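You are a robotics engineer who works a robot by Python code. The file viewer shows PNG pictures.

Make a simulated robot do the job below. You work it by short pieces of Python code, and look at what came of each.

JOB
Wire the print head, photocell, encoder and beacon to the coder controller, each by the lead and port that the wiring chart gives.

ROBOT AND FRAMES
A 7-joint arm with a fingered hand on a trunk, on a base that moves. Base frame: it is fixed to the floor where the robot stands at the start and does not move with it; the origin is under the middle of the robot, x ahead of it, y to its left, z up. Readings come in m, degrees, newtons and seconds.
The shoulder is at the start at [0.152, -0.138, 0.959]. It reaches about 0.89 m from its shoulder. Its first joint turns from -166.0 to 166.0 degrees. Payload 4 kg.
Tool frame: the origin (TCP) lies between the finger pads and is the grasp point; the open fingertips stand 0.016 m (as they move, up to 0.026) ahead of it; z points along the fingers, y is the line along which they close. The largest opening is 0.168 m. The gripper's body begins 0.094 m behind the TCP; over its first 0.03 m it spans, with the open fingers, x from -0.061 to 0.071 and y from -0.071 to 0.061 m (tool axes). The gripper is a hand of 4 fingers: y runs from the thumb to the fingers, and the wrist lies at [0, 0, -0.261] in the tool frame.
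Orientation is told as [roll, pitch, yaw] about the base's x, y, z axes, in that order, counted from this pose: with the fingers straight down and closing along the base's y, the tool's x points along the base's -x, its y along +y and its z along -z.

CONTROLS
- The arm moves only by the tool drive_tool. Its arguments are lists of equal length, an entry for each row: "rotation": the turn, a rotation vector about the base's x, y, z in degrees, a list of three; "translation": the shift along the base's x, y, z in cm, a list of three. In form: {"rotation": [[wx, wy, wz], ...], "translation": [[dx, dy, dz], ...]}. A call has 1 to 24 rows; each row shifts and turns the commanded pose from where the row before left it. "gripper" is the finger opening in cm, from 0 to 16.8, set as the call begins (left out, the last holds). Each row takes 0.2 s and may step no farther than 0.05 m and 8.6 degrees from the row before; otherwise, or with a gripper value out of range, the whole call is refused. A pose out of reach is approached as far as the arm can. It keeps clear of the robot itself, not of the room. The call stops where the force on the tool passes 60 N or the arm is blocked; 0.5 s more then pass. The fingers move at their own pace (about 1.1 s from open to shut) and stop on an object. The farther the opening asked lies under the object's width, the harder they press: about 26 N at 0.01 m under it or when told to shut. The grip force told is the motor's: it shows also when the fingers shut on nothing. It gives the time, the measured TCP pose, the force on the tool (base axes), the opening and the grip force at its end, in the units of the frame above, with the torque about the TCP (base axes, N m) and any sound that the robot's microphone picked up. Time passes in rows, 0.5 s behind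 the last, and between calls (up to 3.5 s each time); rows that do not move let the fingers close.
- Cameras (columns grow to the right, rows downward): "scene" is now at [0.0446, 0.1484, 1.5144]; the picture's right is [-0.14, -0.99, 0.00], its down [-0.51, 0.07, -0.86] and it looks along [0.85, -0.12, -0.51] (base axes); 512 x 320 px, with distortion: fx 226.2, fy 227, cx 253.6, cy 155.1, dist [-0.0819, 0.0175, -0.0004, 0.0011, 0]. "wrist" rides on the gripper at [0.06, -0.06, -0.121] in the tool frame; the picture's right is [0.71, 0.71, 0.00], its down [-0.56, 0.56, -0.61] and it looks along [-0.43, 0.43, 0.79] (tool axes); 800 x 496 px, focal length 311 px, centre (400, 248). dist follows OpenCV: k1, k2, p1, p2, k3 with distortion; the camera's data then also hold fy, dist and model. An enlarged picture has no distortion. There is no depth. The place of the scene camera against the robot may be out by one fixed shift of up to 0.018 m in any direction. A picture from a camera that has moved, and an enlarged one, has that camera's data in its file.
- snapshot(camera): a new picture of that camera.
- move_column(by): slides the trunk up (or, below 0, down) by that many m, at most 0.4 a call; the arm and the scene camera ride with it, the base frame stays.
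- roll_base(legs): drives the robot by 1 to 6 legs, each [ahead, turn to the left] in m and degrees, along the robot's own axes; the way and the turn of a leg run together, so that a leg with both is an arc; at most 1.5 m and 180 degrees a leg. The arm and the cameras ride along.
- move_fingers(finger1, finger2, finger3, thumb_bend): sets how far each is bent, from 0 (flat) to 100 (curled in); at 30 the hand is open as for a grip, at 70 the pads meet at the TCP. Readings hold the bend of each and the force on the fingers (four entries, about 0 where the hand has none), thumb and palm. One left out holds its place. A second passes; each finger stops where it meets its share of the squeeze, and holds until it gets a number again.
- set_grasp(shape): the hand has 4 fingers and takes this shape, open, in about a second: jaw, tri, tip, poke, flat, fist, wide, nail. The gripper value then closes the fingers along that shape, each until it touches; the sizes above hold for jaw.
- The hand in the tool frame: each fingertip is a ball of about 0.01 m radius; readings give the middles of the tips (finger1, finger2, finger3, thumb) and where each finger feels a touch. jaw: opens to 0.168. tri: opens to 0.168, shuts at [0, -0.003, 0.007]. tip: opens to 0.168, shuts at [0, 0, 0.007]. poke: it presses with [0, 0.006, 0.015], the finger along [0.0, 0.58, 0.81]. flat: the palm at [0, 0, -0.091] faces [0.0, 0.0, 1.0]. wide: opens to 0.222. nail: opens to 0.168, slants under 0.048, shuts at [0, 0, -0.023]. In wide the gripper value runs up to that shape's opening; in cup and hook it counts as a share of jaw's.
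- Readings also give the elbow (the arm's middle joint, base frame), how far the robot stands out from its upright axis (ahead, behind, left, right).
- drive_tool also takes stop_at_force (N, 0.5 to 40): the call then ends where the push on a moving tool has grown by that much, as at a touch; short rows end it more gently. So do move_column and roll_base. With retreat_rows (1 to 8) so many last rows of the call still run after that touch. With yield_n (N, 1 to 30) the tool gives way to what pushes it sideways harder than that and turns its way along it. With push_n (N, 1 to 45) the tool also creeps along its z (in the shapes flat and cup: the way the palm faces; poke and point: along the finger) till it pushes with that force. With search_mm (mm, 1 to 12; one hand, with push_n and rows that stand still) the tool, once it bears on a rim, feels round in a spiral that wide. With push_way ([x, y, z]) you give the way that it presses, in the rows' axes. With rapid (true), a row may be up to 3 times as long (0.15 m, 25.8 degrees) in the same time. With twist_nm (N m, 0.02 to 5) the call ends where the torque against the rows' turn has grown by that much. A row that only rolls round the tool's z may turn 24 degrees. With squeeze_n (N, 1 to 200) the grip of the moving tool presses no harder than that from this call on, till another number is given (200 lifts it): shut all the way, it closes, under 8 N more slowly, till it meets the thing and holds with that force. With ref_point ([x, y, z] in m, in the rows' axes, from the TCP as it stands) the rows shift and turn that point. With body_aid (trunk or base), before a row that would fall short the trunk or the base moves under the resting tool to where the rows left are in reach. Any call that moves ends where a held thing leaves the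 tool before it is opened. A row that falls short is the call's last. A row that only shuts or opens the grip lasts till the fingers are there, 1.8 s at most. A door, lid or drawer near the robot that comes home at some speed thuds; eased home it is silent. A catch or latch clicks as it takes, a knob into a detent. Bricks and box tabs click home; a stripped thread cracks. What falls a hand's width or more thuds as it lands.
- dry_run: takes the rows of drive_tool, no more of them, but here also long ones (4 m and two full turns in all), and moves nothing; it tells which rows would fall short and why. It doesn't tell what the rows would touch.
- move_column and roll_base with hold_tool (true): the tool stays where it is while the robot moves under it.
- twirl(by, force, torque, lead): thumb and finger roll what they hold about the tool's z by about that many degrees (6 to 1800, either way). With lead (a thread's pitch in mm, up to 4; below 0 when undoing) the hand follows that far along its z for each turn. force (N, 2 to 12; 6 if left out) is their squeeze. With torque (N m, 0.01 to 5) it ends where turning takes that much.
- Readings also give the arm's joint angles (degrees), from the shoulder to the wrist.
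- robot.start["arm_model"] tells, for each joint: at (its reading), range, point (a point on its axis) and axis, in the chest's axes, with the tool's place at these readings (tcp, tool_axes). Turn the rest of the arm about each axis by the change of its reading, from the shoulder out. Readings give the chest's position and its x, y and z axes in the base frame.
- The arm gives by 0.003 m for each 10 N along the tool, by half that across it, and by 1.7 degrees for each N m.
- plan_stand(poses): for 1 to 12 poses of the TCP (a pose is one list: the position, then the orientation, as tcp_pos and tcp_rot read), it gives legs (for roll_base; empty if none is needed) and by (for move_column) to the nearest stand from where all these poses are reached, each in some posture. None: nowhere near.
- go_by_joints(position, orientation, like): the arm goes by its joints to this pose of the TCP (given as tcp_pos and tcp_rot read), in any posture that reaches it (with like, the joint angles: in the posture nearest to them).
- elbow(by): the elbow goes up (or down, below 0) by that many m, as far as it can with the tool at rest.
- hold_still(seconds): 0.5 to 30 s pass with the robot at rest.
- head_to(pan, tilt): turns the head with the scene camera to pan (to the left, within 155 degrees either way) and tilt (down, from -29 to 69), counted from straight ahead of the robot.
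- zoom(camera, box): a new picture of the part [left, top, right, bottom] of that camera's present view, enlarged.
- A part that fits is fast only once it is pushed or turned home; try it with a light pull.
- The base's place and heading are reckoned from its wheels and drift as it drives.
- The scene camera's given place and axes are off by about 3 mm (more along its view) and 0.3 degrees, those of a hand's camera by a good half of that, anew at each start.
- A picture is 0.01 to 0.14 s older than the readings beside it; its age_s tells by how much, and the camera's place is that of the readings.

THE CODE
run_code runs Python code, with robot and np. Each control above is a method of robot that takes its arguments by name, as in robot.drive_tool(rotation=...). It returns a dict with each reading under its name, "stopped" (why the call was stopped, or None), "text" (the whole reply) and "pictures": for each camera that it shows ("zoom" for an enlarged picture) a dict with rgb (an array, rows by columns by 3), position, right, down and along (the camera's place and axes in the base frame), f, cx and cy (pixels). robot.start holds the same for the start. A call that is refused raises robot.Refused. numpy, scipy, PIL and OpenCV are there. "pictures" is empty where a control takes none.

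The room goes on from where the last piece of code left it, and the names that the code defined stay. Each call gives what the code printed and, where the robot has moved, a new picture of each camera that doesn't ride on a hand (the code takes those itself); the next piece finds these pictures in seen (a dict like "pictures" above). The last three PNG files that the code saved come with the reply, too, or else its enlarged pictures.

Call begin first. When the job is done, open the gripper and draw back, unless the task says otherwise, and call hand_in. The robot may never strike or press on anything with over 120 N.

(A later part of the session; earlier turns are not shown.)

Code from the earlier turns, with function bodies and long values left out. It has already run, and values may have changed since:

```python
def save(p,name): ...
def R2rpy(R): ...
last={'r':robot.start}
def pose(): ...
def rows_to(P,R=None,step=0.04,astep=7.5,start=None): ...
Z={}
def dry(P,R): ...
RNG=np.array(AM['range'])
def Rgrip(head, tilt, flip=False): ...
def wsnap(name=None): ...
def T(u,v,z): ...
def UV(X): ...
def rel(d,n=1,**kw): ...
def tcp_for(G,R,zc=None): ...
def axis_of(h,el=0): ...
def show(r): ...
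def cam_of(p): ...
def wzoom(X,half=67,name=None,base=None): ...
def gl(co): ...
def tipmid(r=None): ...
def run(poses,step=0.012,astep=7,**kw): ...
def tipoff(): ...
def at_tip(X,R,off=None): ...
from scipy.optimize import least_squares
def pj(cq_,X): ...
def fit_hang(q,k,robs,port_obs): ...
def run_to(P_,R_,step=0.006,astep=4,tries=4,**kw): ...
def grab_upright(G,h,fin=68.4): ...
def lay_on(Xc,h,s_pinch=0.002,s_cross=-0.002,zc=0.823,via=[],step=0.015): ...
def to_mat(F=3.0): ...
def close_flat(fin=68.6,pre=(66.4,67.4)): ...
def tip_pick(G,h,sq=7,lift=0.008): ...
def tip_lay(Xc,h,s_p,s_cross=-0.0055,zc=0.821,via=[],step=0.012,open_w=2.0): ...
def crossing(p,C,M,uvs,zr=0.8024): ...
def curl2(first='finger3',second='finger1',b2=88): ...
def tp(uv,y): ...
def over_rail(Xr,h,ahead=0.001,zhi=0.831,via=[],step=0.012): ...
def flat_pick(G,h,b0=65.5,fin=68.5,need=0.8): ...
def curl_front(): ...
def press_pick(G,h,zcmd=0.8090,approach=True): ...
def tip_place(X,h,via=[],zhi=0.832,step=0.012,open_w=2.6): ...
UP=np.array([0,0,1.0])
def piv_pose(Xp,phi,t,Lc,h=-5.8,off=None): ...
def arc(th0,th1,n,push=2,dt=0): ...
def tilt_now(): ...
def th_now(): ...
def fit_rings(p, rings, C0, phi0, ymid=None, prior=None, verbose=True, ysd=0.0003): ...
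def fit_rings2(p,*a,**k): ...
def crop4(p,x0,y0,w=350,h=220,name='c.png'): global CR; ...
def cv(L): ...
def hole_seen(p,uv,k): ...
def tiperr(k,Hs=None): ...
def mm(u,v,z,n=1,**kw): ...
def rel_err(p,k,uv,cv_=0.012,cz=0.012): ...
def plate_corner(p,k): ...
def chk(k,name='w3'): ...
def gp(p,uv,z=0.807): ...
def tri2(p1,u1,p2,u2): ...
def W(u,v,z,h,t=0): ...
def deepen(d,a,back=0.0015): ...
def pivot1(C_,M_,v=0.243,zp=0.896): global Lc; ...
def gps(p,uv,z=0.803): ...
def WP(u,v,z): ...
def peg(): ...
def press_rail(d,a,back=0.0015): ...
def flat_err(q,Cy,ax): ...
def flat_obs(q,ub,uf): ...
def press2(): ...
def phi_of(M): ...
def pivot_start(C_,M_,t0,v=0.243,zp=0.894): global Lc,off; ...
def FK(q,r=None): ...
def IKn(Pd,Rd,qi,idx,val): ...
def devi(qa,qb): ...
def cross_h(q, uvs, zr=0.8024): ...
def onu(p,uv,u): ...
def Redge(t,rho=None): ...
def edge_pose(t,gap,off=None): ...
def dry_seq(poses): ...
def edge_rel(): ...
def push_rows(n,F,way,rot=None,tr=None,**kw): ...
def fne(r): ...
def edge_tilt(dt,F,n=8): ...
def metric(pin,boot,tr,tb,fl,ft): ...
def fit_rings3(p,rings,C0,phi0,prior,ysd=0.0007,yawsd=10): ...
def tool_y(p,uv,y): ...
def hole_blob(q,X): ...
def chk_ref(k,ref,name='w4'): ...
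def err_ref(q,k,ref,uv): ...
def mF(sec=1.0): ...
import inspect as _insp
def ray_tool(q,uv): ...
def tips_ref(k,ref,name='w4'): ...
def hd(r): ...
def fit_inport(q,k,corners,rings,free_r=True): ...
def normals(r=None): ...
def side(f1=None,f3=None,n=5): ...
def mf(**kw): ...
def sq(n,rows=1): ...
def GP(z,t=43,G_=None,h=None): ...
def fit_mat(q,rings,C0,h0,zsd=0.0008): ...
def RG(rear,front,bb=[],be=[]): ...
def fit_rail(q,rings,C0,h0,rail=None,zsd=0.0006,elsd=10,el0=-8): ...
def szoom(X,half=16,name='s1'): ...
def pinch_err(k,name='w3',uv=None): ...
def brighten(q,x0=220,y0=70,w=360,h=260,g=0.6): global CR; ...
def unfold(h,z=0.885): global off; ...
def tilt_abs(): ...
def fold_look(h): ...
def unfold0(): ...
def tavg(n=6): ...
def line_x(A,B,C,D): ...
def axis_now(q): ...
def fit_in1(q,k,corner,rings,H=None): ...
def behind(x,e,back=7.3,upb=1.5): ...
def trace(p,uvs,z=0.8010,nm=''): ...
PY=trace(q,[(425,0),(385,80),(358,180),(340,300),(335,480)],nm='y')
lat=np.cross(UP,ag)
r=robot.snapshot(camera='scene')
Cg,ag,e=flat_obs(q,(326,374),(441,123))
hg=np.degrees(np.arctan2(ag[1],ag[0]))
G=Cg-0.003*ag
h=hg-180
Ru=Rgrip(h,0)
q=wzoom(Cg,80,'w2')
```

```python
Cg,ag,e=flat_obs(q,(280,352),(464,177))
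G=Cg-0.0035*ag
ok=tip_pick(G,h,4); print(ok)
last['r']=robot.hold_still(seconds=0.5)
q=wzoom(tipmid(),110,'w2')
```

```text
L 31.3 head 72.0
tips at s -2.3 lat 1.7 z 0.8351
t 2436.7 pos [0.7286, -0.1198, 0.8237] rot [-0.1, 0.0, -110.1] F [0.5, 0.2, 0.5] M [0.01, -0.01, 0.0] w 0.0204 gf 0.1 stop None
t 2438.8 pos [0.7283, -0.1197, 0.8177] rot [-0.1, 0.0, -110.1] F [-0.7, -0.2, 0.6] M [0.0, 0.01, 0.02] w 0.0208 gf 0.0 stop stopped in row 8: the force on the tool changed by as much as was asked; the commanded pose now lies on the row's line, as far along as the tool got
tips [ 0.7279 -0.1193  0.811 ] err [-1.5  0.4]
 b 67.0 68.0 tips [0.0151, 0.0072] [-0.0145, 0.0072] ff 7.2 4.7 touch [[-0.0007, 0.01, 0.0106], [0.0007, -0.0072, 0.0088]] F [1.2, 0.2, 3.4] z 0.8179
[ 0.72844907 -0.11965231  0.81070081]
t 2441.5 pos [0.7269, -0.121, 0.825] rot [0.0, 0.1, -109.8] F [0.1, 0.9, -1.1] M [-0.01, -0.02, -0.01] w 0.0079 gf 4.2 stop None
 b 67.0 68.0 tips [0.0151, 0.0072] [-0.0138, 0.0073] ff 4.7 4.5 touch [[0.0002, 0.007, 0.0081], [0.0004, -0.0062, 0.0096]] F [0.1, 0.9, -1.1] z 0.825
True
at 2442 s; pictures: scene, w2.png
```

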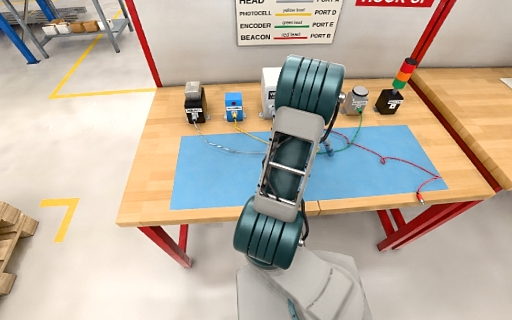

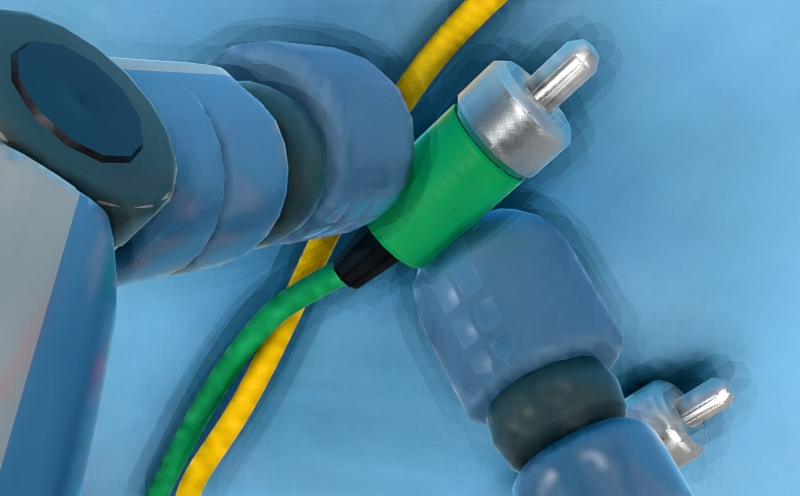

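```python
Xr=T(-0.198,0.014,0.8024)
over_rail(Xr,38-180,ahead=0.0,zhi=0.828,step=0.008)
last['r']=robot.hold_still(seconds=0.5)
q=wzoom(tipmid()-np.array([0,0,0.005]),110,'w2')
```

```text
b 67.0 68.0 tips [0.0151, 0.0072] [-0.0138, 0.0073] ff 4.8 4.3 touch [[-0.0001, 0.0077, 0.0081], [0.0007, -0.0056, 0.0094]] F [0.7, -0.1, -0.1] z 0.8275
tips [ 0.7194 -0.1257  0.8202] aim [ 0.719  -0.1264  0.8024]
at 2445 s; pictures: scene, w2.png
```

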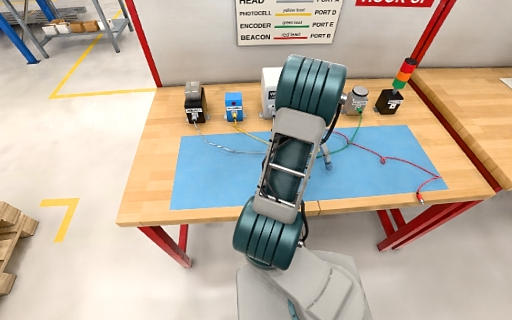

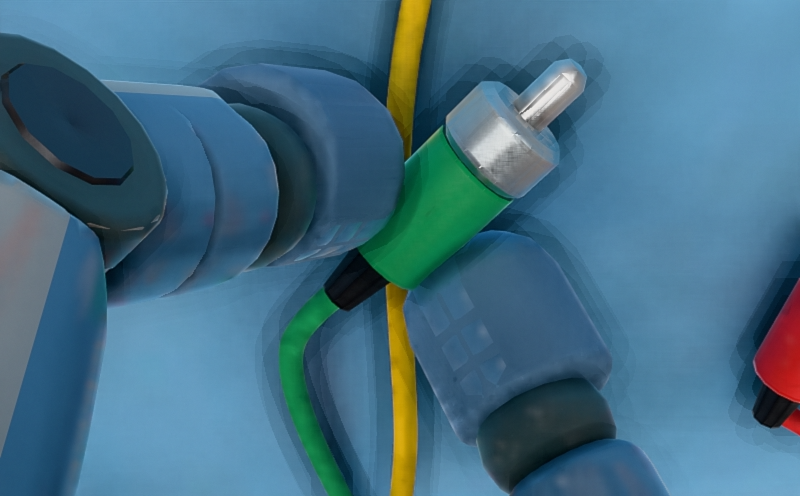

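```python
q=Z['w2']
for zz in (0.8155,0.8175):
    Xb_=gp(q,(335,300),zz); Xf_=gp(q,(478,161),zz)
    ax=Xf_-Xb_; L=np.linalg.norm(ax); ax/=L; C=(Xf_-ax*0.01+Xb_+ax*0.02)/2
    print(zz,'L',L*1e3,'head',np.degrees(np.arctan2(ax[1],ax[0])),C); flat_err(q,C,ax)
    for uvs in ([(402,110),(398,300)],[(410,30),(404,400)]):
        A,B=[gp(q,uv,0.8024) for uv in uvs]; dr=(A-B)/np.linalg.norm(A-B); s,t=np.linalg.solve(np.c_[ax[:2],-dr[:2]],(A-C)[:2])
        print('  s',s*1e3,'rail head',np.degrees(np.arctan2(dr[1],dr[0])),UV(A),UV(B))
```

```text
0.8155 L 31.374319109349667 head 42.40617903091427 [ 0.72397379 -0.12328427  0.8155    ]
tips at s -3.7 lat 1.5 z 0.8206
  s -5.666877505619209 rail head 82.1239048065608 [-0.19660694  0.0267029   0.8024    ] [-0.19791582 -0.00774279  0.8024    ]
  s -3.98506961953102 rail head 82.58813593528505 [-0.19526473  0.03891535  0.8024    ] [-0.19731806 -0.02978877  0.8024    ]
0.8175 L 30.91472206852524 head 42.40617903091427 [ 0.72412641 -0.12198205  0.8175    ]
tips at s -4.7 lat 0.7 z 0.8206
  s -5.62421576907321 rail head 82.1239048065608 [-0.19660694  0.0267029   0.8024    ] [-0.19791582 -0.00774279  0.8024    ]
  s -3.959280889732541 rail head 82.58813593528505 [-0.19526473  0.03891535  0.8024    ] [-0.19731806 -0.02978877  0.8024    ]
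at 2445 s; pictures: none, as the robot has not moved
```

```python
P_,R_=pose(); tm=tipmid(); off=tipoff(); Ru=Rgrip(31-180,0)
run([(at_tip(tm+axis_of(38)*0.0003-np.array([0,0,0.002]),Ru,off),Ru)],step=0.004,astep=3)
r=rel([0,0,-0.008],8,stop_at_force=0.9); show(r); print(tipmid())
q=wzoom(tipmid()-np.array([0,0,0.003]),110,'w2')
```

```text
t 2447.8 pos [0.7197, -0.1237, 0.8207] rot [0.2, -0.2, -149.0] F [-0.4, -1.0, 0.6] M [0.01, -0.02, 0.01] w 0.0081 gf 3.9 stop stopped in row 6: the force on the tool changed by as much as was asked; the commanded pose now lies on the row's line, as far along as the tool got
 b 67.0 68.0 tips [0.0151, 0.0072] [-0.0138, 0.0073] ff 4.8 4.5 touch [[0.0008, 0.0081, 0.0081], [0.0001, -0.0062, 0.0079]] F [-0.4, -1.0, 0.6] z 0.8207
[ 0.71989755 -0.12436913  0.81345288]
at 2448 s; pictures: scene, w2.png
```

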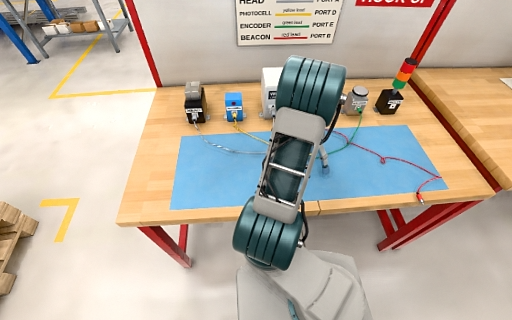

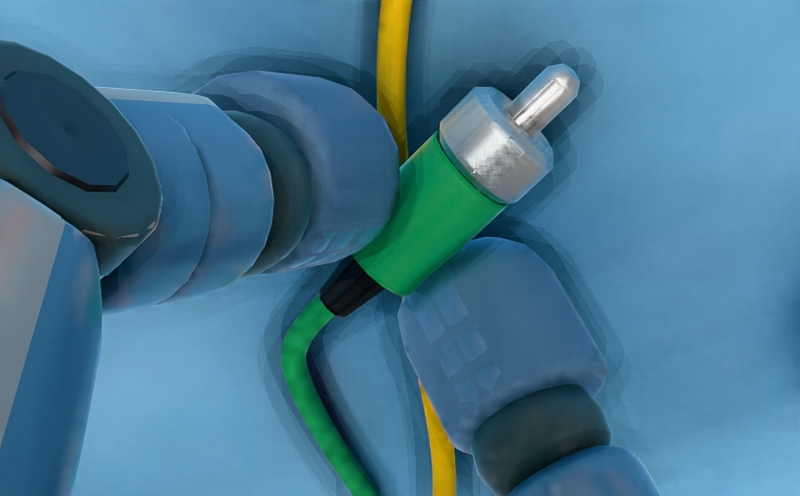

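```python
r=robot.drive_tool(rotation=[[0,0,0]]*3,translation=[[0,0,0]]*3,gripper=1.9); last['r']=r; show(r)
q=wzoom(tipmid()-np.array([0,0,0.003]),110,'w1')
r=robot.drive_tool(rotation=[[0,0,0]]*3,translation=[[0,0,0]]*3,gripper=2.6); last['r']=r; show(r)
last['r']=robot.hold_still(seconds=1.0)
q=wzoom(tipmid()-np.array([0,0,0.003]),110,'w2')
```

```text
b 65.0 65.0 tips [0.0186, 0.0069] [-0.0187, 0.0067] ff 0.1 0.1 touch [] F [1.3, 0.2, 0.9] z 0.8206
 b 64.0 64.0 tips [0.0216, 0.0069] [-0.0231, 0.0063] ff 0.0 0.1 touch [] F [0.5, 0.4, 0.4] z 0.8206
at 2451 s; pictures: scene, w1.png, w2.png
```

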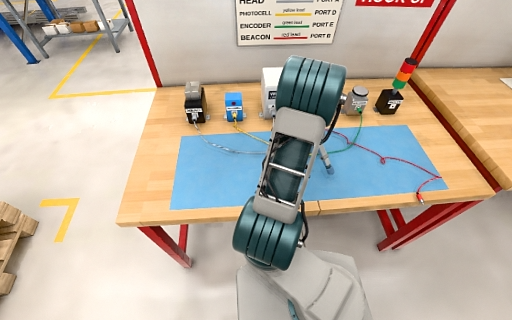

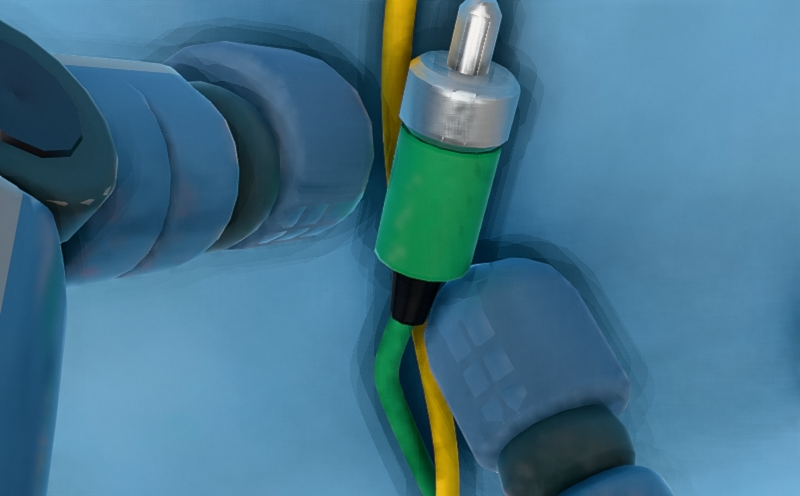

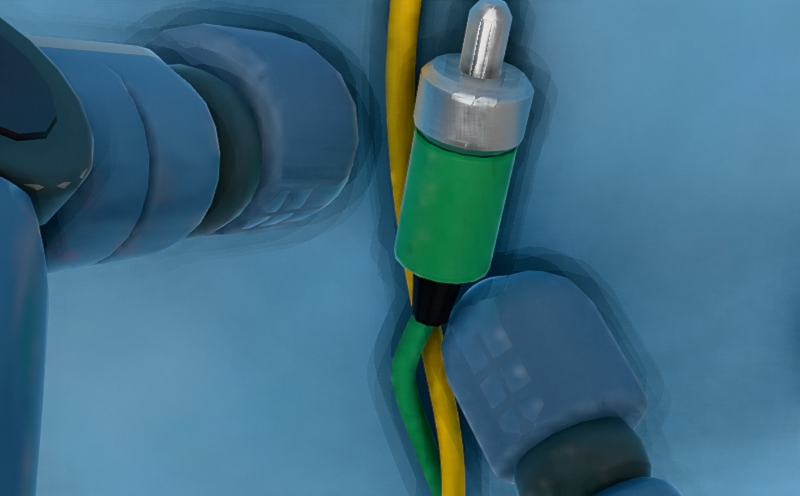

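```python
rel([0,0,0.03],4)
Ru=Rgrip(-140,0)
run([(tcp_for(T(-0.23,-0.02,0.93),Ru),Ru),(tcp_for(T(-0.25,-0.17,1.0),Ru),Ru)],step=0.02,astep=5)
last['r']=robot.hold_still(seconds=0.5); print(last['r']['joint angles'])
w=wsnap('w')
z=robot.zoom(camera='scene',box=[230,80,470,230])
```

```text
t 2452.4 pos [0.7177, -0.1252, 0.8518] rot [0.2, -0.1, -149.0] F [-0.3, 0.2, 0.3] M [0.0, 0.0, 0.01] w 0.0249 gf 0.0 stop None
[-18.7, 68.3, 16.9, 82.5, 0.1, 80.7, -4.4]
at 2456 s; pictures: scene, w.png
```

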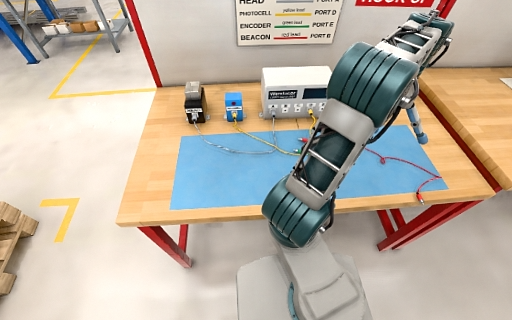

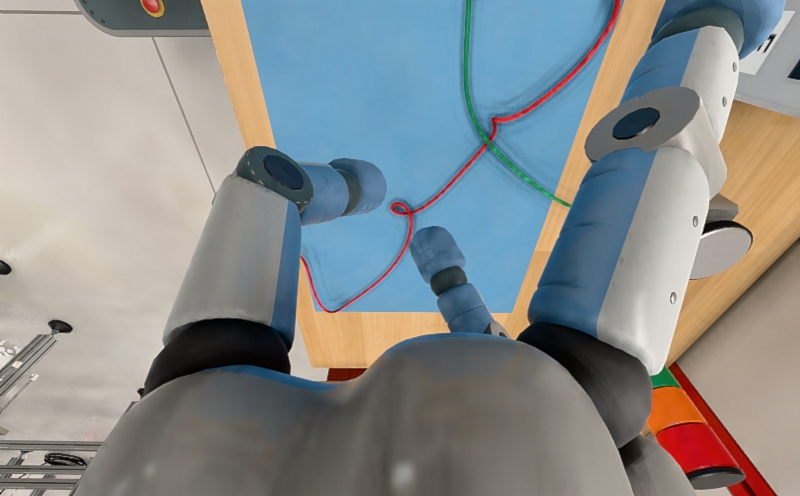

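```python
Z['wa']=w
run([(tcp_for(T(-0.22,0.0,1.0),Ru),Ru)],step=0.02,astep=5)
last['r']=robot.hold_still(seconds=0.5)
w=wsnap('w')
for nm,L in (('green',[(468,5),(465,60),(468,105),(482,135),(500,160),(530,183),(568,204)]),('red',[(617,5),(605,35),(575,72),(540,102),(510,118),(493,120),(493,135),(470,162),(440,193),(413,212),(398,203),(392,208),(410,218),(407,245),(385,278),(350,303),(330,310),(315,295),(302,258)])):
    print(nm,[tuple(UV(gp(Z['wa'],uv,0.8024))[:2].round(3)) for uv in L])
```

```text
green [(np.float64(-0.195), np.float64(-0.087)), (np.float64(-0.192), np.float64(-0.126)), (np.float64(-0.183), np.float64(-0.165)), (np.float64(-0.164), np.float64(-0.194)), (np.float64(-0.139), np.float64(-0.221)), (np.float64(-0.098), np.float64(-0.248)), (np.float64(-0.044), np.float64(-0.276))]
red [(np.float64(-0.07), np.float64(-0.085)), (np.float64(-0.072), np.float64(-0.106)), (np.float64(-0.088), np.float64(-0.135)), (np.float64(-0.112), np.float64(-0.161)), (np.float64(-0.139), np.float64(-0.177)), (np.float64(-0.155), np.float64(-0.179)), (np.float64(-0.152), np.float64(-0.194)), (np.float64(-0.172), np.float64(-0.224)), (np.float64(-0.202), np.float64(-0.263)), (np.float64(-0.233), np.float64(-0.29)), (np.float64(-0.252), np.float64(-0.278)), (np.float64(-0.259), np.float64(-0.285)), (np.float64(-0.236), np.float64(-0.299)), (np.float64(-0.239), np.float64(-0.342)), (np.float64(-0.269), np.float64(-0.404)), (np.float64(-0.326), np.float64(-0.46)), (np.float64(-0.359), np.float64(-0.478)), (np.float64(-0.378), np.float64(-0.443)), (np.float64(-0.385), np.float64(-0.368))]
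at 2459 s; pictures: scene, w.png
```

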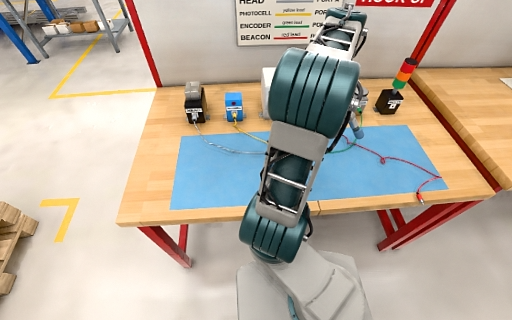

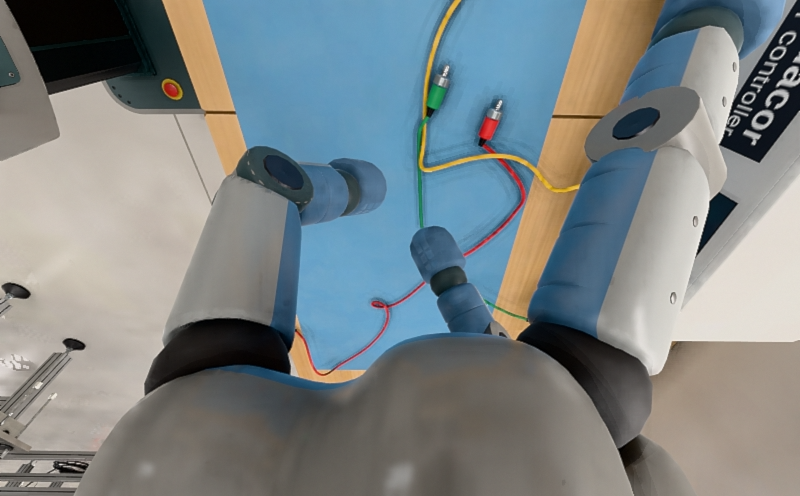

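```python
Z['wb']=w
for nm,L in (('green',[(430,112),(422,130),(419,160),(420,190),(422,225),(490,303),(527,320)]),('yellow',[(458,2),(440,30),(428,70),(424,110),(424,140),(422,165),(435,168),(460,161),(490,156),(520,160),(538,175),(552,189),(578,187)]),('red',[(483,143),(500,160),(520,185),(523,200),(505,223),(470,253),(425,283),(390,305),(375,300),(388,315),(375,340),(345,362),(322,374),(308,350),(297,330)])):
    print(nm,[UV(gp(w,uv,0.8024))[:2].round(3).tolist() for uv in L])
r=robot.zoom(camera='wrist',box=[380,50,600,190]); save(r['pictures']['zoom'],'z1.png'); Z['z1']=r['pictures']['zoom']
r=robot.zoom(camera='scene',box=[340,130,470,215]); save(r['pictures']['zoom'],'z2.png')
```

```text
green [[-0.188, 0.002], [-0.195, -0.016], [-0.196, -0.048], [-0.193, -0.085], [-0.188, -0.134], [-0.073, -0.28], [-0.004, -0.321]]
yellow [[-0.171, 0.089], [-0.184, 0.07], [-0.192, 0.039], [-0.194, 0.004], [-0.192, -0.026], [-0.193, -0.054], [-0.178, -0.057], [-0.151, -0.048], [-0.119, -0.042], [-0.085, -0.046], [-0.06, -0.064], [-0.039, -0.081], [-0.009, -0.078]]
red [[-0.129, -0.028], [-0.107, -0.047], [-0.077, -0.077], [-0.069, -0.096], [-0.083, -0.13], [-0.12, -0.179], [-0.178, -0.238], [-0.23, -0.287], [-0.253, -0.276], [-0.233, -0.312], [-0.257, -0.38], [-0.317, -0.452], [-0.367, -0.496], [-0.381, -0.413], [-0.389, -0.354]]
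at 2459 s; pictures: z1.png, z2.png
```

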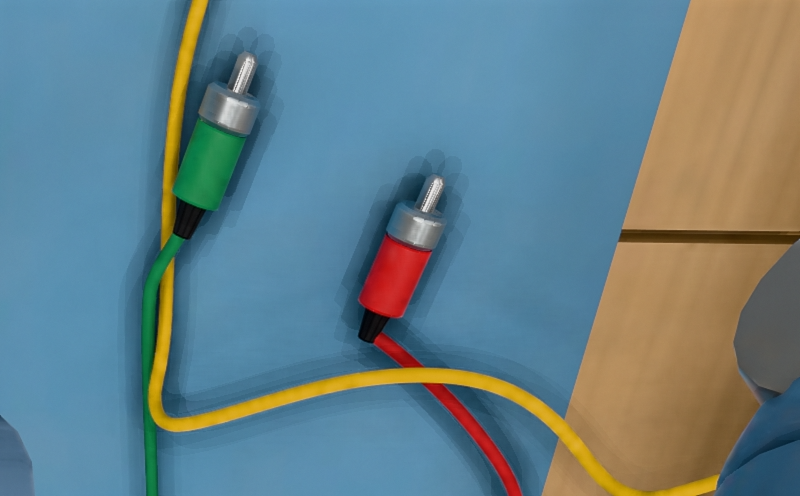

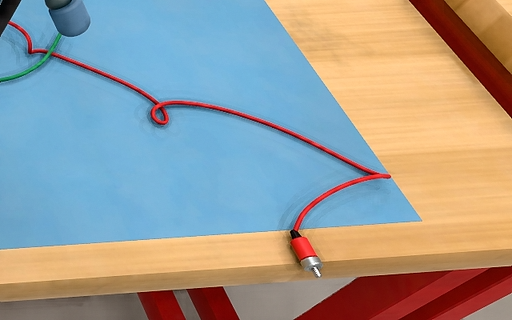

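```python
q=Z['z1']; q['tcp']=pose()
Cg,ag,e=flat_obs(q,(183,236),(224,122)); hg=np.degrees(np.arctan2(ag[1],ag[0])); print(UV(Cg))
r=robot.drive_tool(rotation=[[0,0,0]]*2,translation=[[0,0,0]]*2,gripper=2.0); last['r']=r
G=Cg-0.004*ag; h=hg-180; Ru=Rgrip(h,0)
run([(tcp_for(G,Ru,0.88),Ru),(tcp_for(G,Ru,0.835),Ru)],step=0.015,astep=4)
last['r']=robot.hold_still(seconds=0.5); print(last['r']['tcp_rot'],last['r']['joint angles']); show(last['r'])
q=wzoom(Cg,80,'w2')
```

```text
L 30.3 head 67.4
tips at s -24.8 lat 30.2 z 0.9980
[-0.18315844  0.0183702   0.807     ]
[0.3, 0.0, -112.9] [-40.8, 66.9, 26.9, 101.8, -0.1, 51.0, -7.9]
 b 66.0 65.0 tips [0.0191, 0.0072] [-0.0202, 0.0071] ff 0.0 0.0 touch [] F [-0.2, 0.5, -0.3] z 0.843
at 2463 s; pictures: scene, w2.png
```

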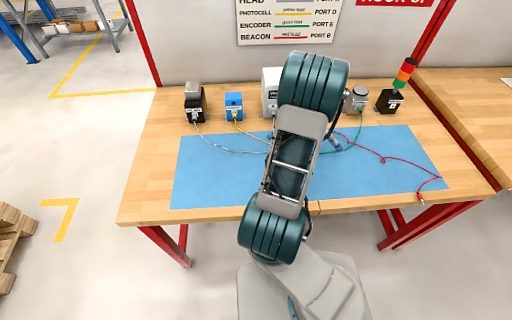

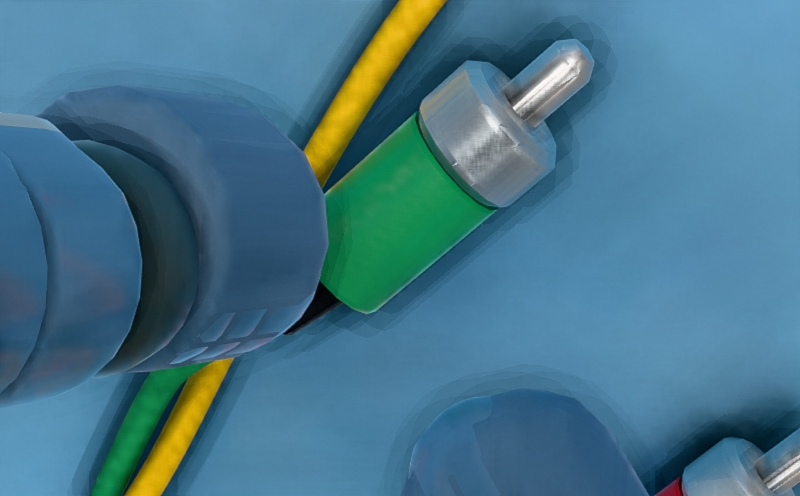

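```python
Cg,hh=fit_mat(q,RG([(330,290),(345,303),(367,312)],[(418,115),(428,148),(450,180),(480,204),(496,208)],[],[(288,333)]),Cg,hg)
ag=axis_of(hh); G=Cg-0.004*ag; G[2]=0.807
ok=tip_pick(G,hh-180,4); print(ok)
last['r']=robot.hold_still(seconds=0.5)
q=wzoom(tipmid(),110,'w2')
```

```text
rms 2.4 [ 0.7338 -0.1224  0.8064] head 66.9 el 3.4
tips at s -4.5 lat 0.5 z 0.8346
t 2465.3 pos [0.7327, -0.1273, 0.8223] rot [-0.2, -0.2, -112.8] F [1.3, 0.7, 0.7] M [-0.03, 0.0, -0.01] w 0.0202 gf 0.0 stop None
t 2467.1 pos [0.7313, -0.1263, 0.8183] rot [-0.2, -0.2, -112.8] F [0.3, -0.4, 0.8] M [0.01, 0.01, 0.02] w 0.0213 gf 0.0 stop stopped in row 7: the force on the tool changed by as much as was asked; the commanded pose now lies on the row's line, as far along as the tool got
tips [ 0.7316 -0.1264  0.8116] err [ 0.6 -0.5]
 b 67.0 69.0 tips [0.0148, 0.0066] [-0.0123, 0.0065] ff 5.3 6.9 touch [[0.0001, 0.008, 0.0073], [0.0002, -0.0084, 0.0119]] F [-0.3, 1.1, 3.3] z 0.8186
[ 0.73292238 -0.12649662  0.81204572]
t 2469.8 pos [0.7308, -0.1253, 0.8262] rot [-0.2, -0.2, -112.8] F [-0.2, 0.5, 0.2] M [-0.01, 0.0, 0.04] w 0.008 gf 4.2 stop None
 b 67.0 69.0 tips [0.0148, 0.0066] [-0.0123, 0.0065] ff 4.4 4.3 touch [[0.0003, 0.0081, 0.0083], [0.0004, -0.0066, 0.0093]] F [-0.2, 0.5, 0.2] z 0.8262
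True
at 2470 s; pictures: scene, w2.png
```

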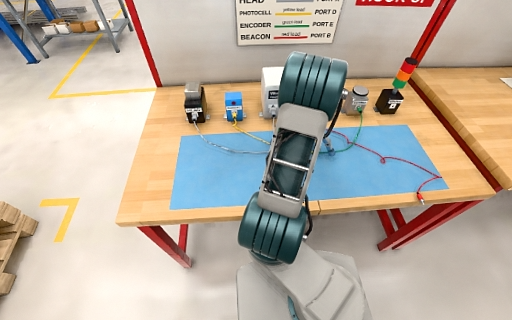

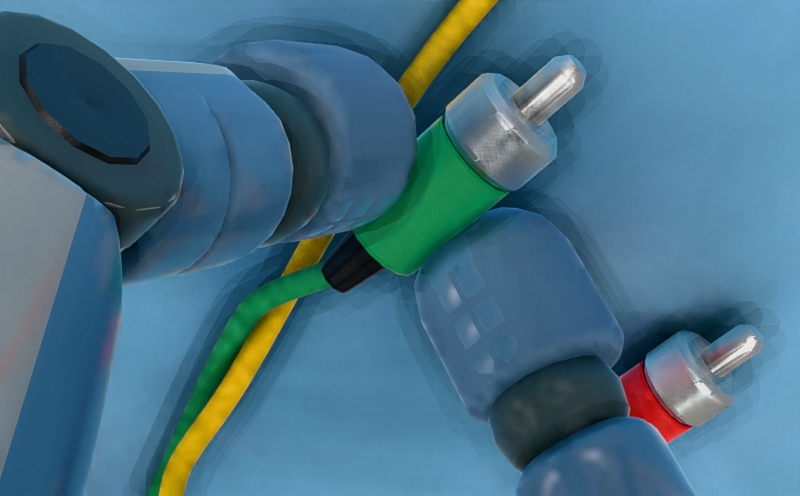

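```python
off=tipoff()
run([W(-0.188,0.014,0.826,67-180),W(-0.23,0.0,0.826,75-180),W(-0.27,-0.03,0.824,85-180)],step=0.008,astep=4); show(last['r'])
run([W(-0.305,-0.07,0.822,90-180),W(-0.325,-0.10,0.822,85-180)],step=0.008,astep=4); show(last['r'])
last['r']=robot.hold_still(seconds=0.5)
w=wsnap('w'); print(last['r']['joint angles'])
```

```text
b 67.0 69.0 tips [0.0148, 0.0066] [-0.0123, 0.0065] ff 4.4 4.3 touch [[-0.0001, 0.0077, 0.0083], [0.0002, -0.0062, 0.0088]] F [-0.8, -0.3, -1.9] z 0.8304
 b 67.0 69.0 tips [0.0148, 0.0066] [-0.0123, 0.0065] ff 4.4 4.2 touch [[-0.0002, 0.0086, 0.0083], [-0.0007, -0.0062, 0.0089]] F [0.3, 0.1, 0.7] z 0.8265
[-31.5, 84.1, 17.1, 120.9, 0.4, 42.0, -52.6]
at 2477 s; pictures: scene, w.png
```

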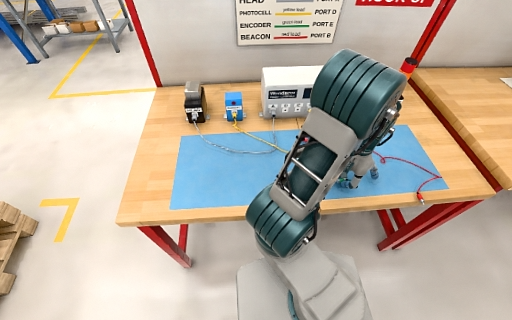

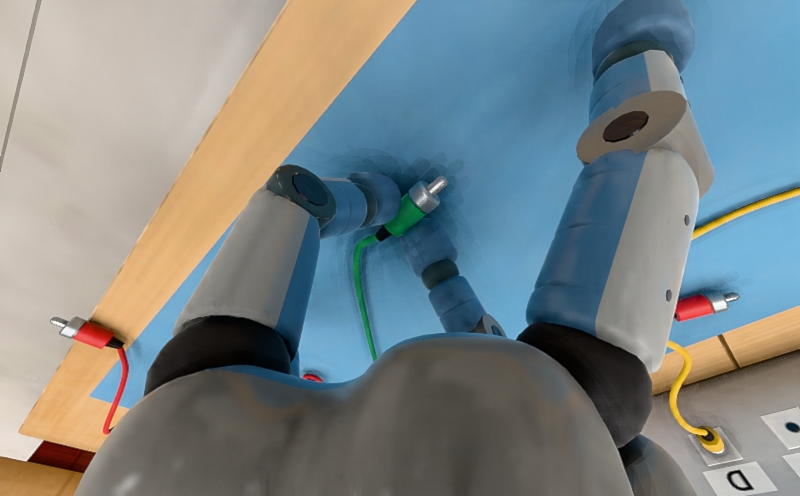

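```python
run([W(-0.325,-0.105,0.819,60-180),W(-0.30,-0.085,0.818,35-180),W(-0.25,-0.05,0.818,33-180),W(-0.235,-0.038,0.820,33-180)],step=0.008,astep=4); show(last['r'])
last['r']=robot.hold_still(seconds=0.5)
w=wsnap('w'); print(last['r']['joint angles'])
```

```text
b 67.0 69.0 tips [0.0148, 0.0066] [-0.0123, 0.0065] ff 4.4 4.2 touch [[-0.0001, 0.0078, 0.0082], [-0.0002, -0.0051, 0.0097]] F [-0.6, -0.2, -0.6] z 0.8267
[-36.3, 72.2, 23.5, 110.4, 0.3, 45.7, 16.6]
at 2483 s; pictures: scene, w.png
```

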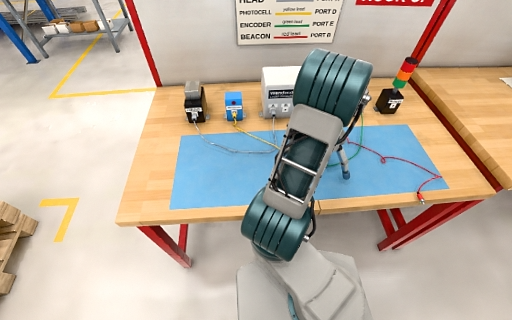

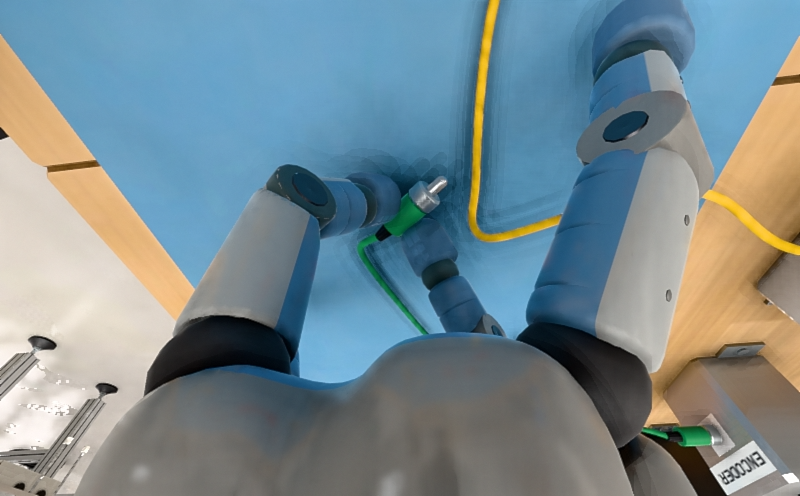

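```python
print(RNG)
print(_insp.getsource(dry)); 
w=Z['w']
print([UV(gp(w,uv,0.8024))[:2].round(3).tolist() for uv in [(358,248),(380,280),(405,310),(428,333)]])
print([UV(gp(w,uv,0.8024))[:2].round(3).tolist() for uv in [(494,2),(485,50),(478,110),(475,180),(472,220),(482,238),(510,235),(558,219)]])
from scipy.spatial.transform import Rotation as Rot_
print([k for k in last['r'].keys()])
print(last['r']['elbow'],last['r'].get('chest'))
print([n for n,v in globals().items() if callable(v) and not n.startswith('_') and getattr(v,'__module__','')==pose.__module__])
```

```text
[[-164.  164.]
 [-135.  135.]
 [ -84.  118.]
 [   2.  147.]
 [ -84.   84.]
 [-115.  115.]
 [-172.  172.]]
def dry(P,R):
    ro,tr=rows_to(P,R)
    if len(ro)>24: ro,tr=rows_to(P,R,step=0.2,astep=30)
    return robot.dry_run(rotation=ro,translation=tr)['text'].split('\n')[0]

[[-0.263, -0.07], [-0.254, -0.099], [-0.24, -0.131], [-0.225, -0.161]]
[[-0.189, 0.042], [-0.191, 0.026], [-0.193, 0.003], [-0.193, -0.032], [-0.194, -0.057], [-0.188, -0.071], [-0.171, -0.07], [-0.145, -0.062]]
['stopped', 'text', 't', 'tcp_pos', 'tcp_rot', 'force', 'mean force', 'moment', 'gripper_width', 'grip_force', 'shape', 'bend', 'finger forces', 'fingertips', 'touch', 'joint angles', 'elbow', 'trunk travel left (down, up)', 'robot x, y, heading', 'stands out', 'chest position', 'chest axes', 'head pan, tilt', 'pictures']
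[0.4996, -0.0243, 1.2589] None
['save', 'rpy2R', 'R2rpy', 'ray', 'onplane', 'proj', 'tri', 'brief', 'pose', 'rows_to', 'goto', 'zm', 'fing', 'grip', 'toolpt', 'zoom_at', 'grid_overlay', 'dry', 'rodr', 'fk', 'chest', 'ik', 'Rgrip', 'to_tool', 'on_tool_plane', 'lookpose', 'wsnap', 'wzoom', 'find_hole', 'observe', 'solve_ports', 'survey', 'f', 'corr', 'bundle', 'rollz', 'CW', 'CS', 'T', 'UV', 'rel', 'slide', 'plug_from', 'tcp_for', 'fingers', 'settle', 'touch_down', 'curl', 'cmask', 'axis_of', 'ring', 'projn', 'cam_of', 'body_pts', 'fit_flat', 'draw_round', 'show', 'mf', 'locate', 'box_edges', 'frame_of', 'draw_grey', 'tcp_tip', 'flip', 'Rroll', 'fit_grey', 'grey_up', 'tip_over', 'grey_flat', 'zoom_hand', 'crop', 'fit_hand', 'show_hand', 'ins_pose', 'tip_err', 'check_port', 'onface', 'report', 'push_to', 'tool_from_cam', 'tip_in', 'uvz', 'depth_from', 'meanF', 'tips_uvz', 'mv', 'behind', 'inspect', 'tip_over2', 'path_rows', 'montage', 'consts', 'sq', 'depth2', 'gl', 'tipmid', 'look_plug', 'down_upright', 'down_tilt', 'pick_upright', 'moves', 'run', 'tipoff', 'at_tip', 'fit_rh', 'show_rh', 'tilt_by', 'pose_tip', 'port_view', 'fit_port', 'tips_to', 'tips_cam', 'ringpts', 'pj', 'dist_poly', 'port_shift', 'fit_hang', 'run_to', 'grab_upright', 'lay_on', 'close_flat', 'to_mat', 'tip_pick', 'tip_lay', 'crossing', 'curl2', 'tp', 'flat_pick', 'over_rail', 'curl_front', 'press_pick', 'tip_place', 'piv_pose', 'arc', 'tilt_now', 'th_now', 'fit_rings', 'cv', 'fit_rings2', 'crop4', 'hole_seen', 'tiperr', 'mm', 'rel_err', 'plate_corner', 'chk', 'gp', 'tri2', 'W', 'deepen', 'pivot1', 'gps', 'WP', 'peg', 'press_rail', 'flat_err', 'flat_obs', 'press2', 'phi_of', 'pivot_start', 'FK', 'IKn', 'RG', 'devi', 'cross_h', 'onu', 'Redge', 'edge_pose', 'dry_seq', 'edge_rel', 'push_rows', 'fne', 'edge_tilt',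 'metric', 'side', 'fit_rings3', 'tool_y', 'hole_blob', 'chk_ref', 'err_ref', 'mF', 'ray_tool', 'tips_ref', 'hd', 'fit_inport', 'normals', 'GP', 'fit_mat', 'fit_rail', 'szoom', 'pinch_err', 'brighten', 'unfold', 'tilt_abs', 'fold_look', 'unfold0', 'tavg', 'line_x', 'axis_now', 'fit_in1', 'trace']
at 2483 s; pictures: none, as the robot has not moved
```

```python
off_=np.array([0,0,0.007])
for hh in (45,55,65,75,90):
    R=Rgrip(hh,42); P=at_tip(T(-0.18,-0.055,0.812),R,off_)
    ro,tr=rows_to(P,R,step=0.2,astep=30)
    t=robot.dry_run(rotation=ro,translation=tr)['text']
    print(hh,t[:700].replace('\n',' | '))
    print('  ',robot.plan_stand(poses=[list(map(float,P))+list(map(float,R2rpy(R)))])['text'][:200])
```

```text
45 would fall short: row 6 (row 6: joint 7 at its end (1 is at the shoulder); short by 0.006 m and 16.0 degrees; another posture of the arm reaches the last pose; with body_aid the robot looks for a place from which the rows are in reach) | fingertips at the last pose, as now bent (base frame): [[0.671, -0.256, 0.747], [0.72, -0.186, 0.813], [0.784, -0.143, 0.889], [0.74, -0.205, 0.813]]
   legs: []
by: 0.0
55 would fall short: row 6 (row 6: joint 7 at its end (1 is at the shoulder); short by 0.006 m and 14.0 degrees; another posture of the arm reaches the last pose; with body_aid the robot looks for a place from which the rows are in reach) | fingertips at the last pose, as now bent (base frame): [[0.682, -0.266, 0.747], [0.719, -0.188, 0.813], [0.774, -0.135, 0.889], [0.742, -0.204, 0.813]]
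   legs: []
by: 0.0
65 would fall short: row 5 (row 5: joint 7 at its end (1 is at the shoulder); short by 0.005 m and 12.0 degrees; another posture of the arm reaches the last pose; with body_aid the robot looks for a place from which the rows are in reach) | fingertips at the last pose, as now bent (base frame): [[0.695, -0.273, 0.747], [0.718, -0.19, 0.812], [0.763, -0.128, 0.889], [0.743, -0.202, 0.812]]
   legs: []
by: 0.0
75 would fall short: row 5 (row 5: joint 7 at its end (1 is at the shoulder); short by 0.006 m and 11.0 degrees; another posture of the arm reaches the last pose; with body_aid the robot looks for a place from which the rows are in reach) | fingertips at the last pose, as now bent (base frame): [[0.709, -0.278, 0.747], [0.717, -0.192, 0.812], [0.751, -0.123, 0.889], [0.744, -0.199, 0.812]]
   legs: [[0.0, -90.0], [0.075, 0.0], [0.0, 90.0]]
by: 0.0
90 would fall short: row 5 (row 5: joint 7 at its end (1 is at the shoulder); short by 0.008 m and 13.0 degrees; another posture of the arm reaches the last pose; with body_aid the robot looks for a place from which the rows are in reach) | fingertips at the last pose, as now bent (base frame): [[0.731, -0.281, 0.747], [0.716, -0.196, 0.812], [0.731, -0.121, 0.889], [0.744, -0.196, 0.812]]
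   legs: [[0.0, -90.0], [0.075, 0.0], [0.0, 90.0]]
by: 0.0
at 2483 s; pictures: scene
```

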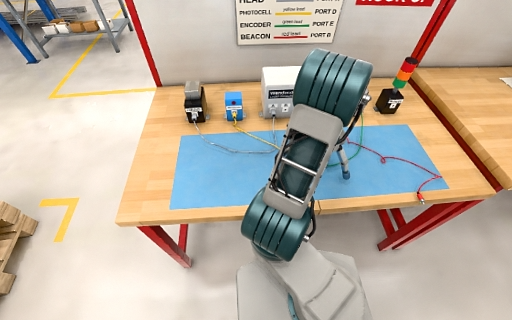

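```python
def IK2(Pd,Rd,qi,idx,val):
    def f(q):
        P,R=FK(q); return np.r_[(P-Pd)*1e3,Rot_.from_matrix(R@Rd.T).as_rotvec()*200,(q[idx]-val)*5,(q-qi)*0.002]
    o=least_squares(f,np.clip(qi,RNG[:,0]+0.01,RNG[:,1]-0.01),bounds=(RNG[:,0],RNG[:,1])); return o.x,np.abs(o.fun[:7]).max()
qn=np.array(last['r']['joint angles']); print(qn,FK(qn)[0],pose()[0])
for hh in (45,60,75,90):
    R=Rgrip(hh,42); P=at_tip(T(-0.18,-0.055,0.812),R,off_)
    for j3 in (-60,-40,-20,0,20,40,60):
        best=None
        for qi in ([-30,70,j3,100,-40,50,-140],[-30,70,j3,100,40,50,-140],[-30,70,j3,100,-40,-50,140],[-30,70,j3,100,40,-50,140],[-30,70,j3,100,-60,50,140],[-30,70,j3,100,60,-50,-140]):
            q_,e=IK2(P,R,np.array(qi,float),2,j3)
            if e<0.5: print(hh,j3,q_.round(0)); break
```

```text
[-36.3  72.2  23.5 110.4   0.3  45.7  16.6] [ 0.67698501 -0.17680497  0.82678415] [ 0.6762 -0.1763  0.8265]
45 60 [ -43.  108.   60.   69.  -68.   49. -151.]
60 40 [  65.  -32.   40.  108.  -49.   28. -161.]
60 60 [ -26.   89.   60.   70.  -73.   57. -157.]
75 60 [ -10.   68.   60.   71.  -76.   63. -162.]
90 60 [   9.   41.   60.   71.  -78.   67. -165.]
at 2483 s; pictures: none, as the robot has not moved
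```

```python
Z['w1']=wzoom(T(-0.175,-0.06,0.803),90,'w1')
run([W(-0.235,-0.038,0.84,33-180),W(-0.19,-0.12,0.845,50-180)],step=0.008,astep=4); show(last['r'])
last['r']=robot.hold_still(seconds=0.5)
w=wsnap('w'); Z['w2']=wzoom(T(-0.175,-0.06,0.803),110,'w2')
```

```text
 b 67.0 69.0 tips [0.0148, 0.0066] [-0.0123, 0.0065] ff 4.3 4.2 touch [[0.0012, 0.0084, 0.0076], [0.0005, -0.0069, 0.0093]] F [-0.9, 0.3, -0.1] z 0.8525
at 2487 s; pictures: scene, w1.png, w.png, w2.png
```

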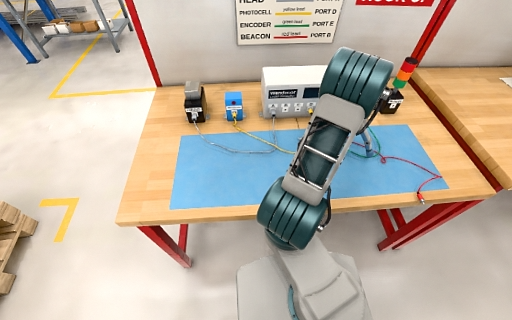

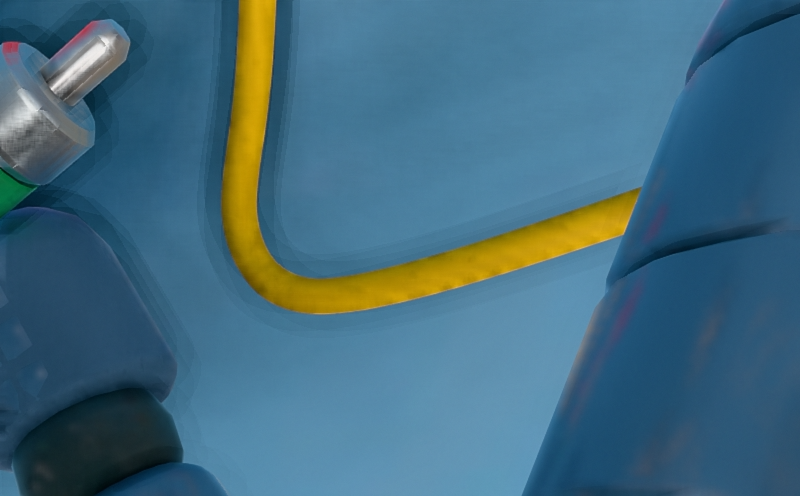

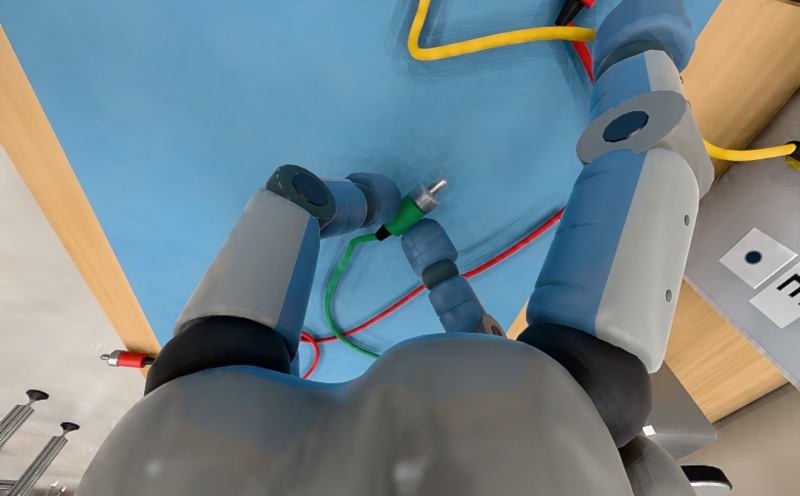

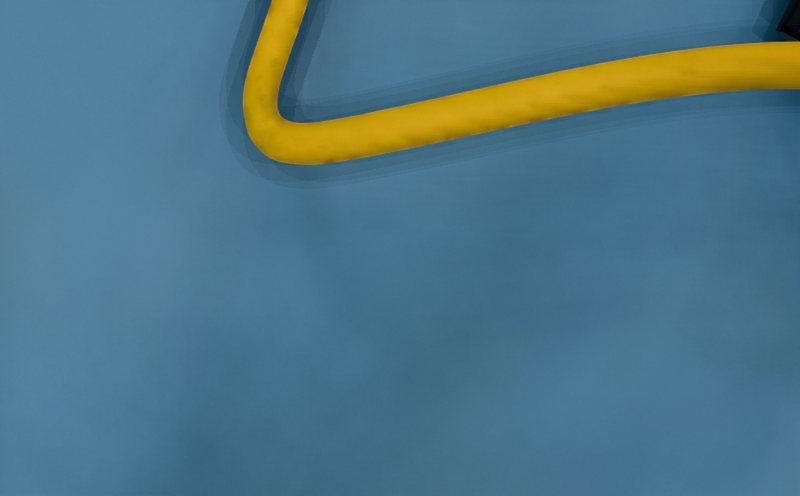

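```python
print(UV(tri2(Z['w1'],(270,283),Z['w2'],(272,135))))
for zz in (0.8024,0.808,0.814,0.82):
    print(zz,[UV(gp(Z['w1'],uv,zz))[:2].round(4).tolist() for uv in [(320,297),(450,268),(620,217)]],[UV(gp(Z['w2'],uv,zz))[:2].round(4).tolist() for uv in [(310,143),(450,118),(600,84),(780,64)]])
w=Z['w']
print([UV(gp(w,uv,z_))[:2].round(3).tolist() for uv,z_ in [((377,237),0.842),((355,242),0.835),((335,280),0.82),((327,310),0.81),((340,338),0.807),((378,356),0.805)]])
print([UV(gp(w,uv,0.8024))[:2].round(3).tolist() for uv in [(563,212),(520,245),(465,276),(420,290),(380,317),(345,335),(316,342),(305,337),(310,372)]])
r=robot.zoom(camera='scene',box=[330,100,470,200]); save(r['pictures']['zoom'],'z2.png')
```

```text
[-0.19534712 -0.04931605  0.82692178]
0.8024 [[-0.1827, -0.0715], [-0.1658, -0.0685], [-0.1449, -0.0628]] [[-0.1888, -0.0517], [-0.1717, -0.0457], [-0.154, -0.0386], [-0.1326, -0.0324]]
0.808 [[-0.1842, -0.067], [-0.168, -0.0642], [-0.1479, -0.0586]] [[-0.1893, -0.0512], [-0.1727, -0.0453], [-0.1557, -0.0385], [-0.1349, -0.0325]]
0.814 [[-0.1859, -0.0622], [-0.1703, -0.0595], [-0.1511, -0.0542]] [[-0.1899, -0.0506], [-0.1739, -0.0449], [-0.1575, -0.0384], [-0.1374, -0.0326]]
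0.82 [[-0.1876, -0.0575], [-0.1727, -0.0549], [-0.1543, -0.0498]] [[-0.1904, -0.05], [-0.175, -0.0445], [-0.1592, -0.0382], [-0.1399, -0.0327]]
[[-0.199, -0.133], [-0.21, -0.144], [-0.221, -0.192], [-0.226, -0.237], [-0.214, -0.277], [-0.176, -0.302]]
[[-0.08, -0.12], [-0.097, -0.151], [-0.125, -0.187], [-0.156, -0.208], [-0.182, -0.247], [-0.21, -0.278], [-0.236, -0.294], [-0.246, -0.288], [-0.241, -0.348]]
at 2487 s; pictures: z2.png
```

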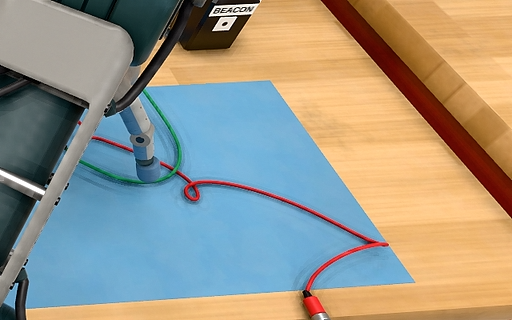

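```python
import cv2
from scipy import ndimage as ndi
def colmask(rgb,col):
    hsv=cv2.cvtColor(rgb,cv2.COLOR_RGB2HSV); H_,S_,V_=hsv[...,0].astype(int),hsv[...,1],hsv[...,2]
    if col=='y': return (H_>=18)&(H_<=32)&(S_>170)&(V_>90)
    if col=='r': return ((H_>=170)|(H_<=6))&(S_>130)&(V_>60)
    if col=='g': return (H_>=60)&(H_<=85)&(S_>130)&(V_>40)
def centre_pts(p,col):
    m=colmask(p['rgb'],col); d=ndi.distance_transform_edt(m); ds=ndi.gaussian_filter(d,1.0)
    rid=m&(d>=1.5)&(((ds>=np.roll(ds,1,0))&(ds>=np.roll(ds,-1,0))&(ds-0.5*(np.roll(ds,2,0)+np.roll(ds,-2,0))>0.5))|((ds>=np.roll(ds,1,1))&(ds>=np.roll(ds,-1,1))&(ds-0.5*(np.roll(ds,2,1)+np.roll(ds,-2,1))>0.5)))
    y,x=np.nonzero(rid); return np.c_[x,y].astype(float)
def stereo(p1,p2,col,step=0.008):
    from scipy.spatial import cKDTree
    A=centre_pts(p1,col); B=centre_pts(p2,col); tr=cKDTree(B); zs=np.arange(0.794,0.85,0.0005); out=[]
    for uv in A[::3]:
        X=np.array([gp(p1,uv,z) for z in zs]); d,_=tr.query(pj(cam_of(p2),X)); i=np.argmin(ndi.uniform_filter1d(d,3))
        if d[i]<1.2 and (d<1.5).sum()<14: out.append(UV(X[i]))
    out=np.array(out); res=[]
    while len(out):
        k=np.linalg.norm(out-out[0],axis=1)<step; res.append(out[k].mean(0)); out=out[~k]
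    return np.array(res)
off=tipoff()
run([W(-0.24,-0.09,0.85,60-180),W(-0.285,-0.06,0.85,60-180)],step=0.008,astep=4); last['r']=robot.hold_still(seconds=0.5); show(last['r'])
p1=wsnap('wa')
run([W(-0.25,-0.025,0.85,50-180),W(-0.22,0.0,0.85,40-180)],step=0.008,astep=4); last['r']=robot.hold_still(seconds=0.5); show(last['r'])
p2=wsnap('w')
print(stereo(p1,p2,'y').round(4))
```

```text
b 67.0 69.0 tips [0.0148, 0.0066] [-0.0123, 0.0065] ff 4.3 4.1 touch [[0.0001, 0.0078, 0.0077], [0.0, -0.0062, 0.0095]] F [-0.1, 1.0, -0.7] z 0.8564
 b 67.0 69.0 tips [0.0148, 0.0066] [-0.0123, 0.0065] ff 4.3 4.0 touch [[0.0005, 0.0084, 0.0078], [-0.0006, -0.0056, 0.0089]] F [-0.2, -0.2, -0.5] z 0.8561
[[-0.1792  0.0727  0.8002]
 [-0.1818  0.0656  0.7996]
 [-0.1943 -0.0196  0.807 ]
 [-0.0263 -0.0472  0.8463]
 [-0.033  -0.0454  0.8485]
 [-0.0122 -0.0569  0.8375]
 [ 0.0055 -0.0705  0.8235]
 [-0.0112 -0.0534  0.8475]
 [ 0.0055 -0.0623  0.8393]
 [-0.001  -0.0577  0.8435]]
at 2494 s; pictures: scene, wa.png, w.png
```

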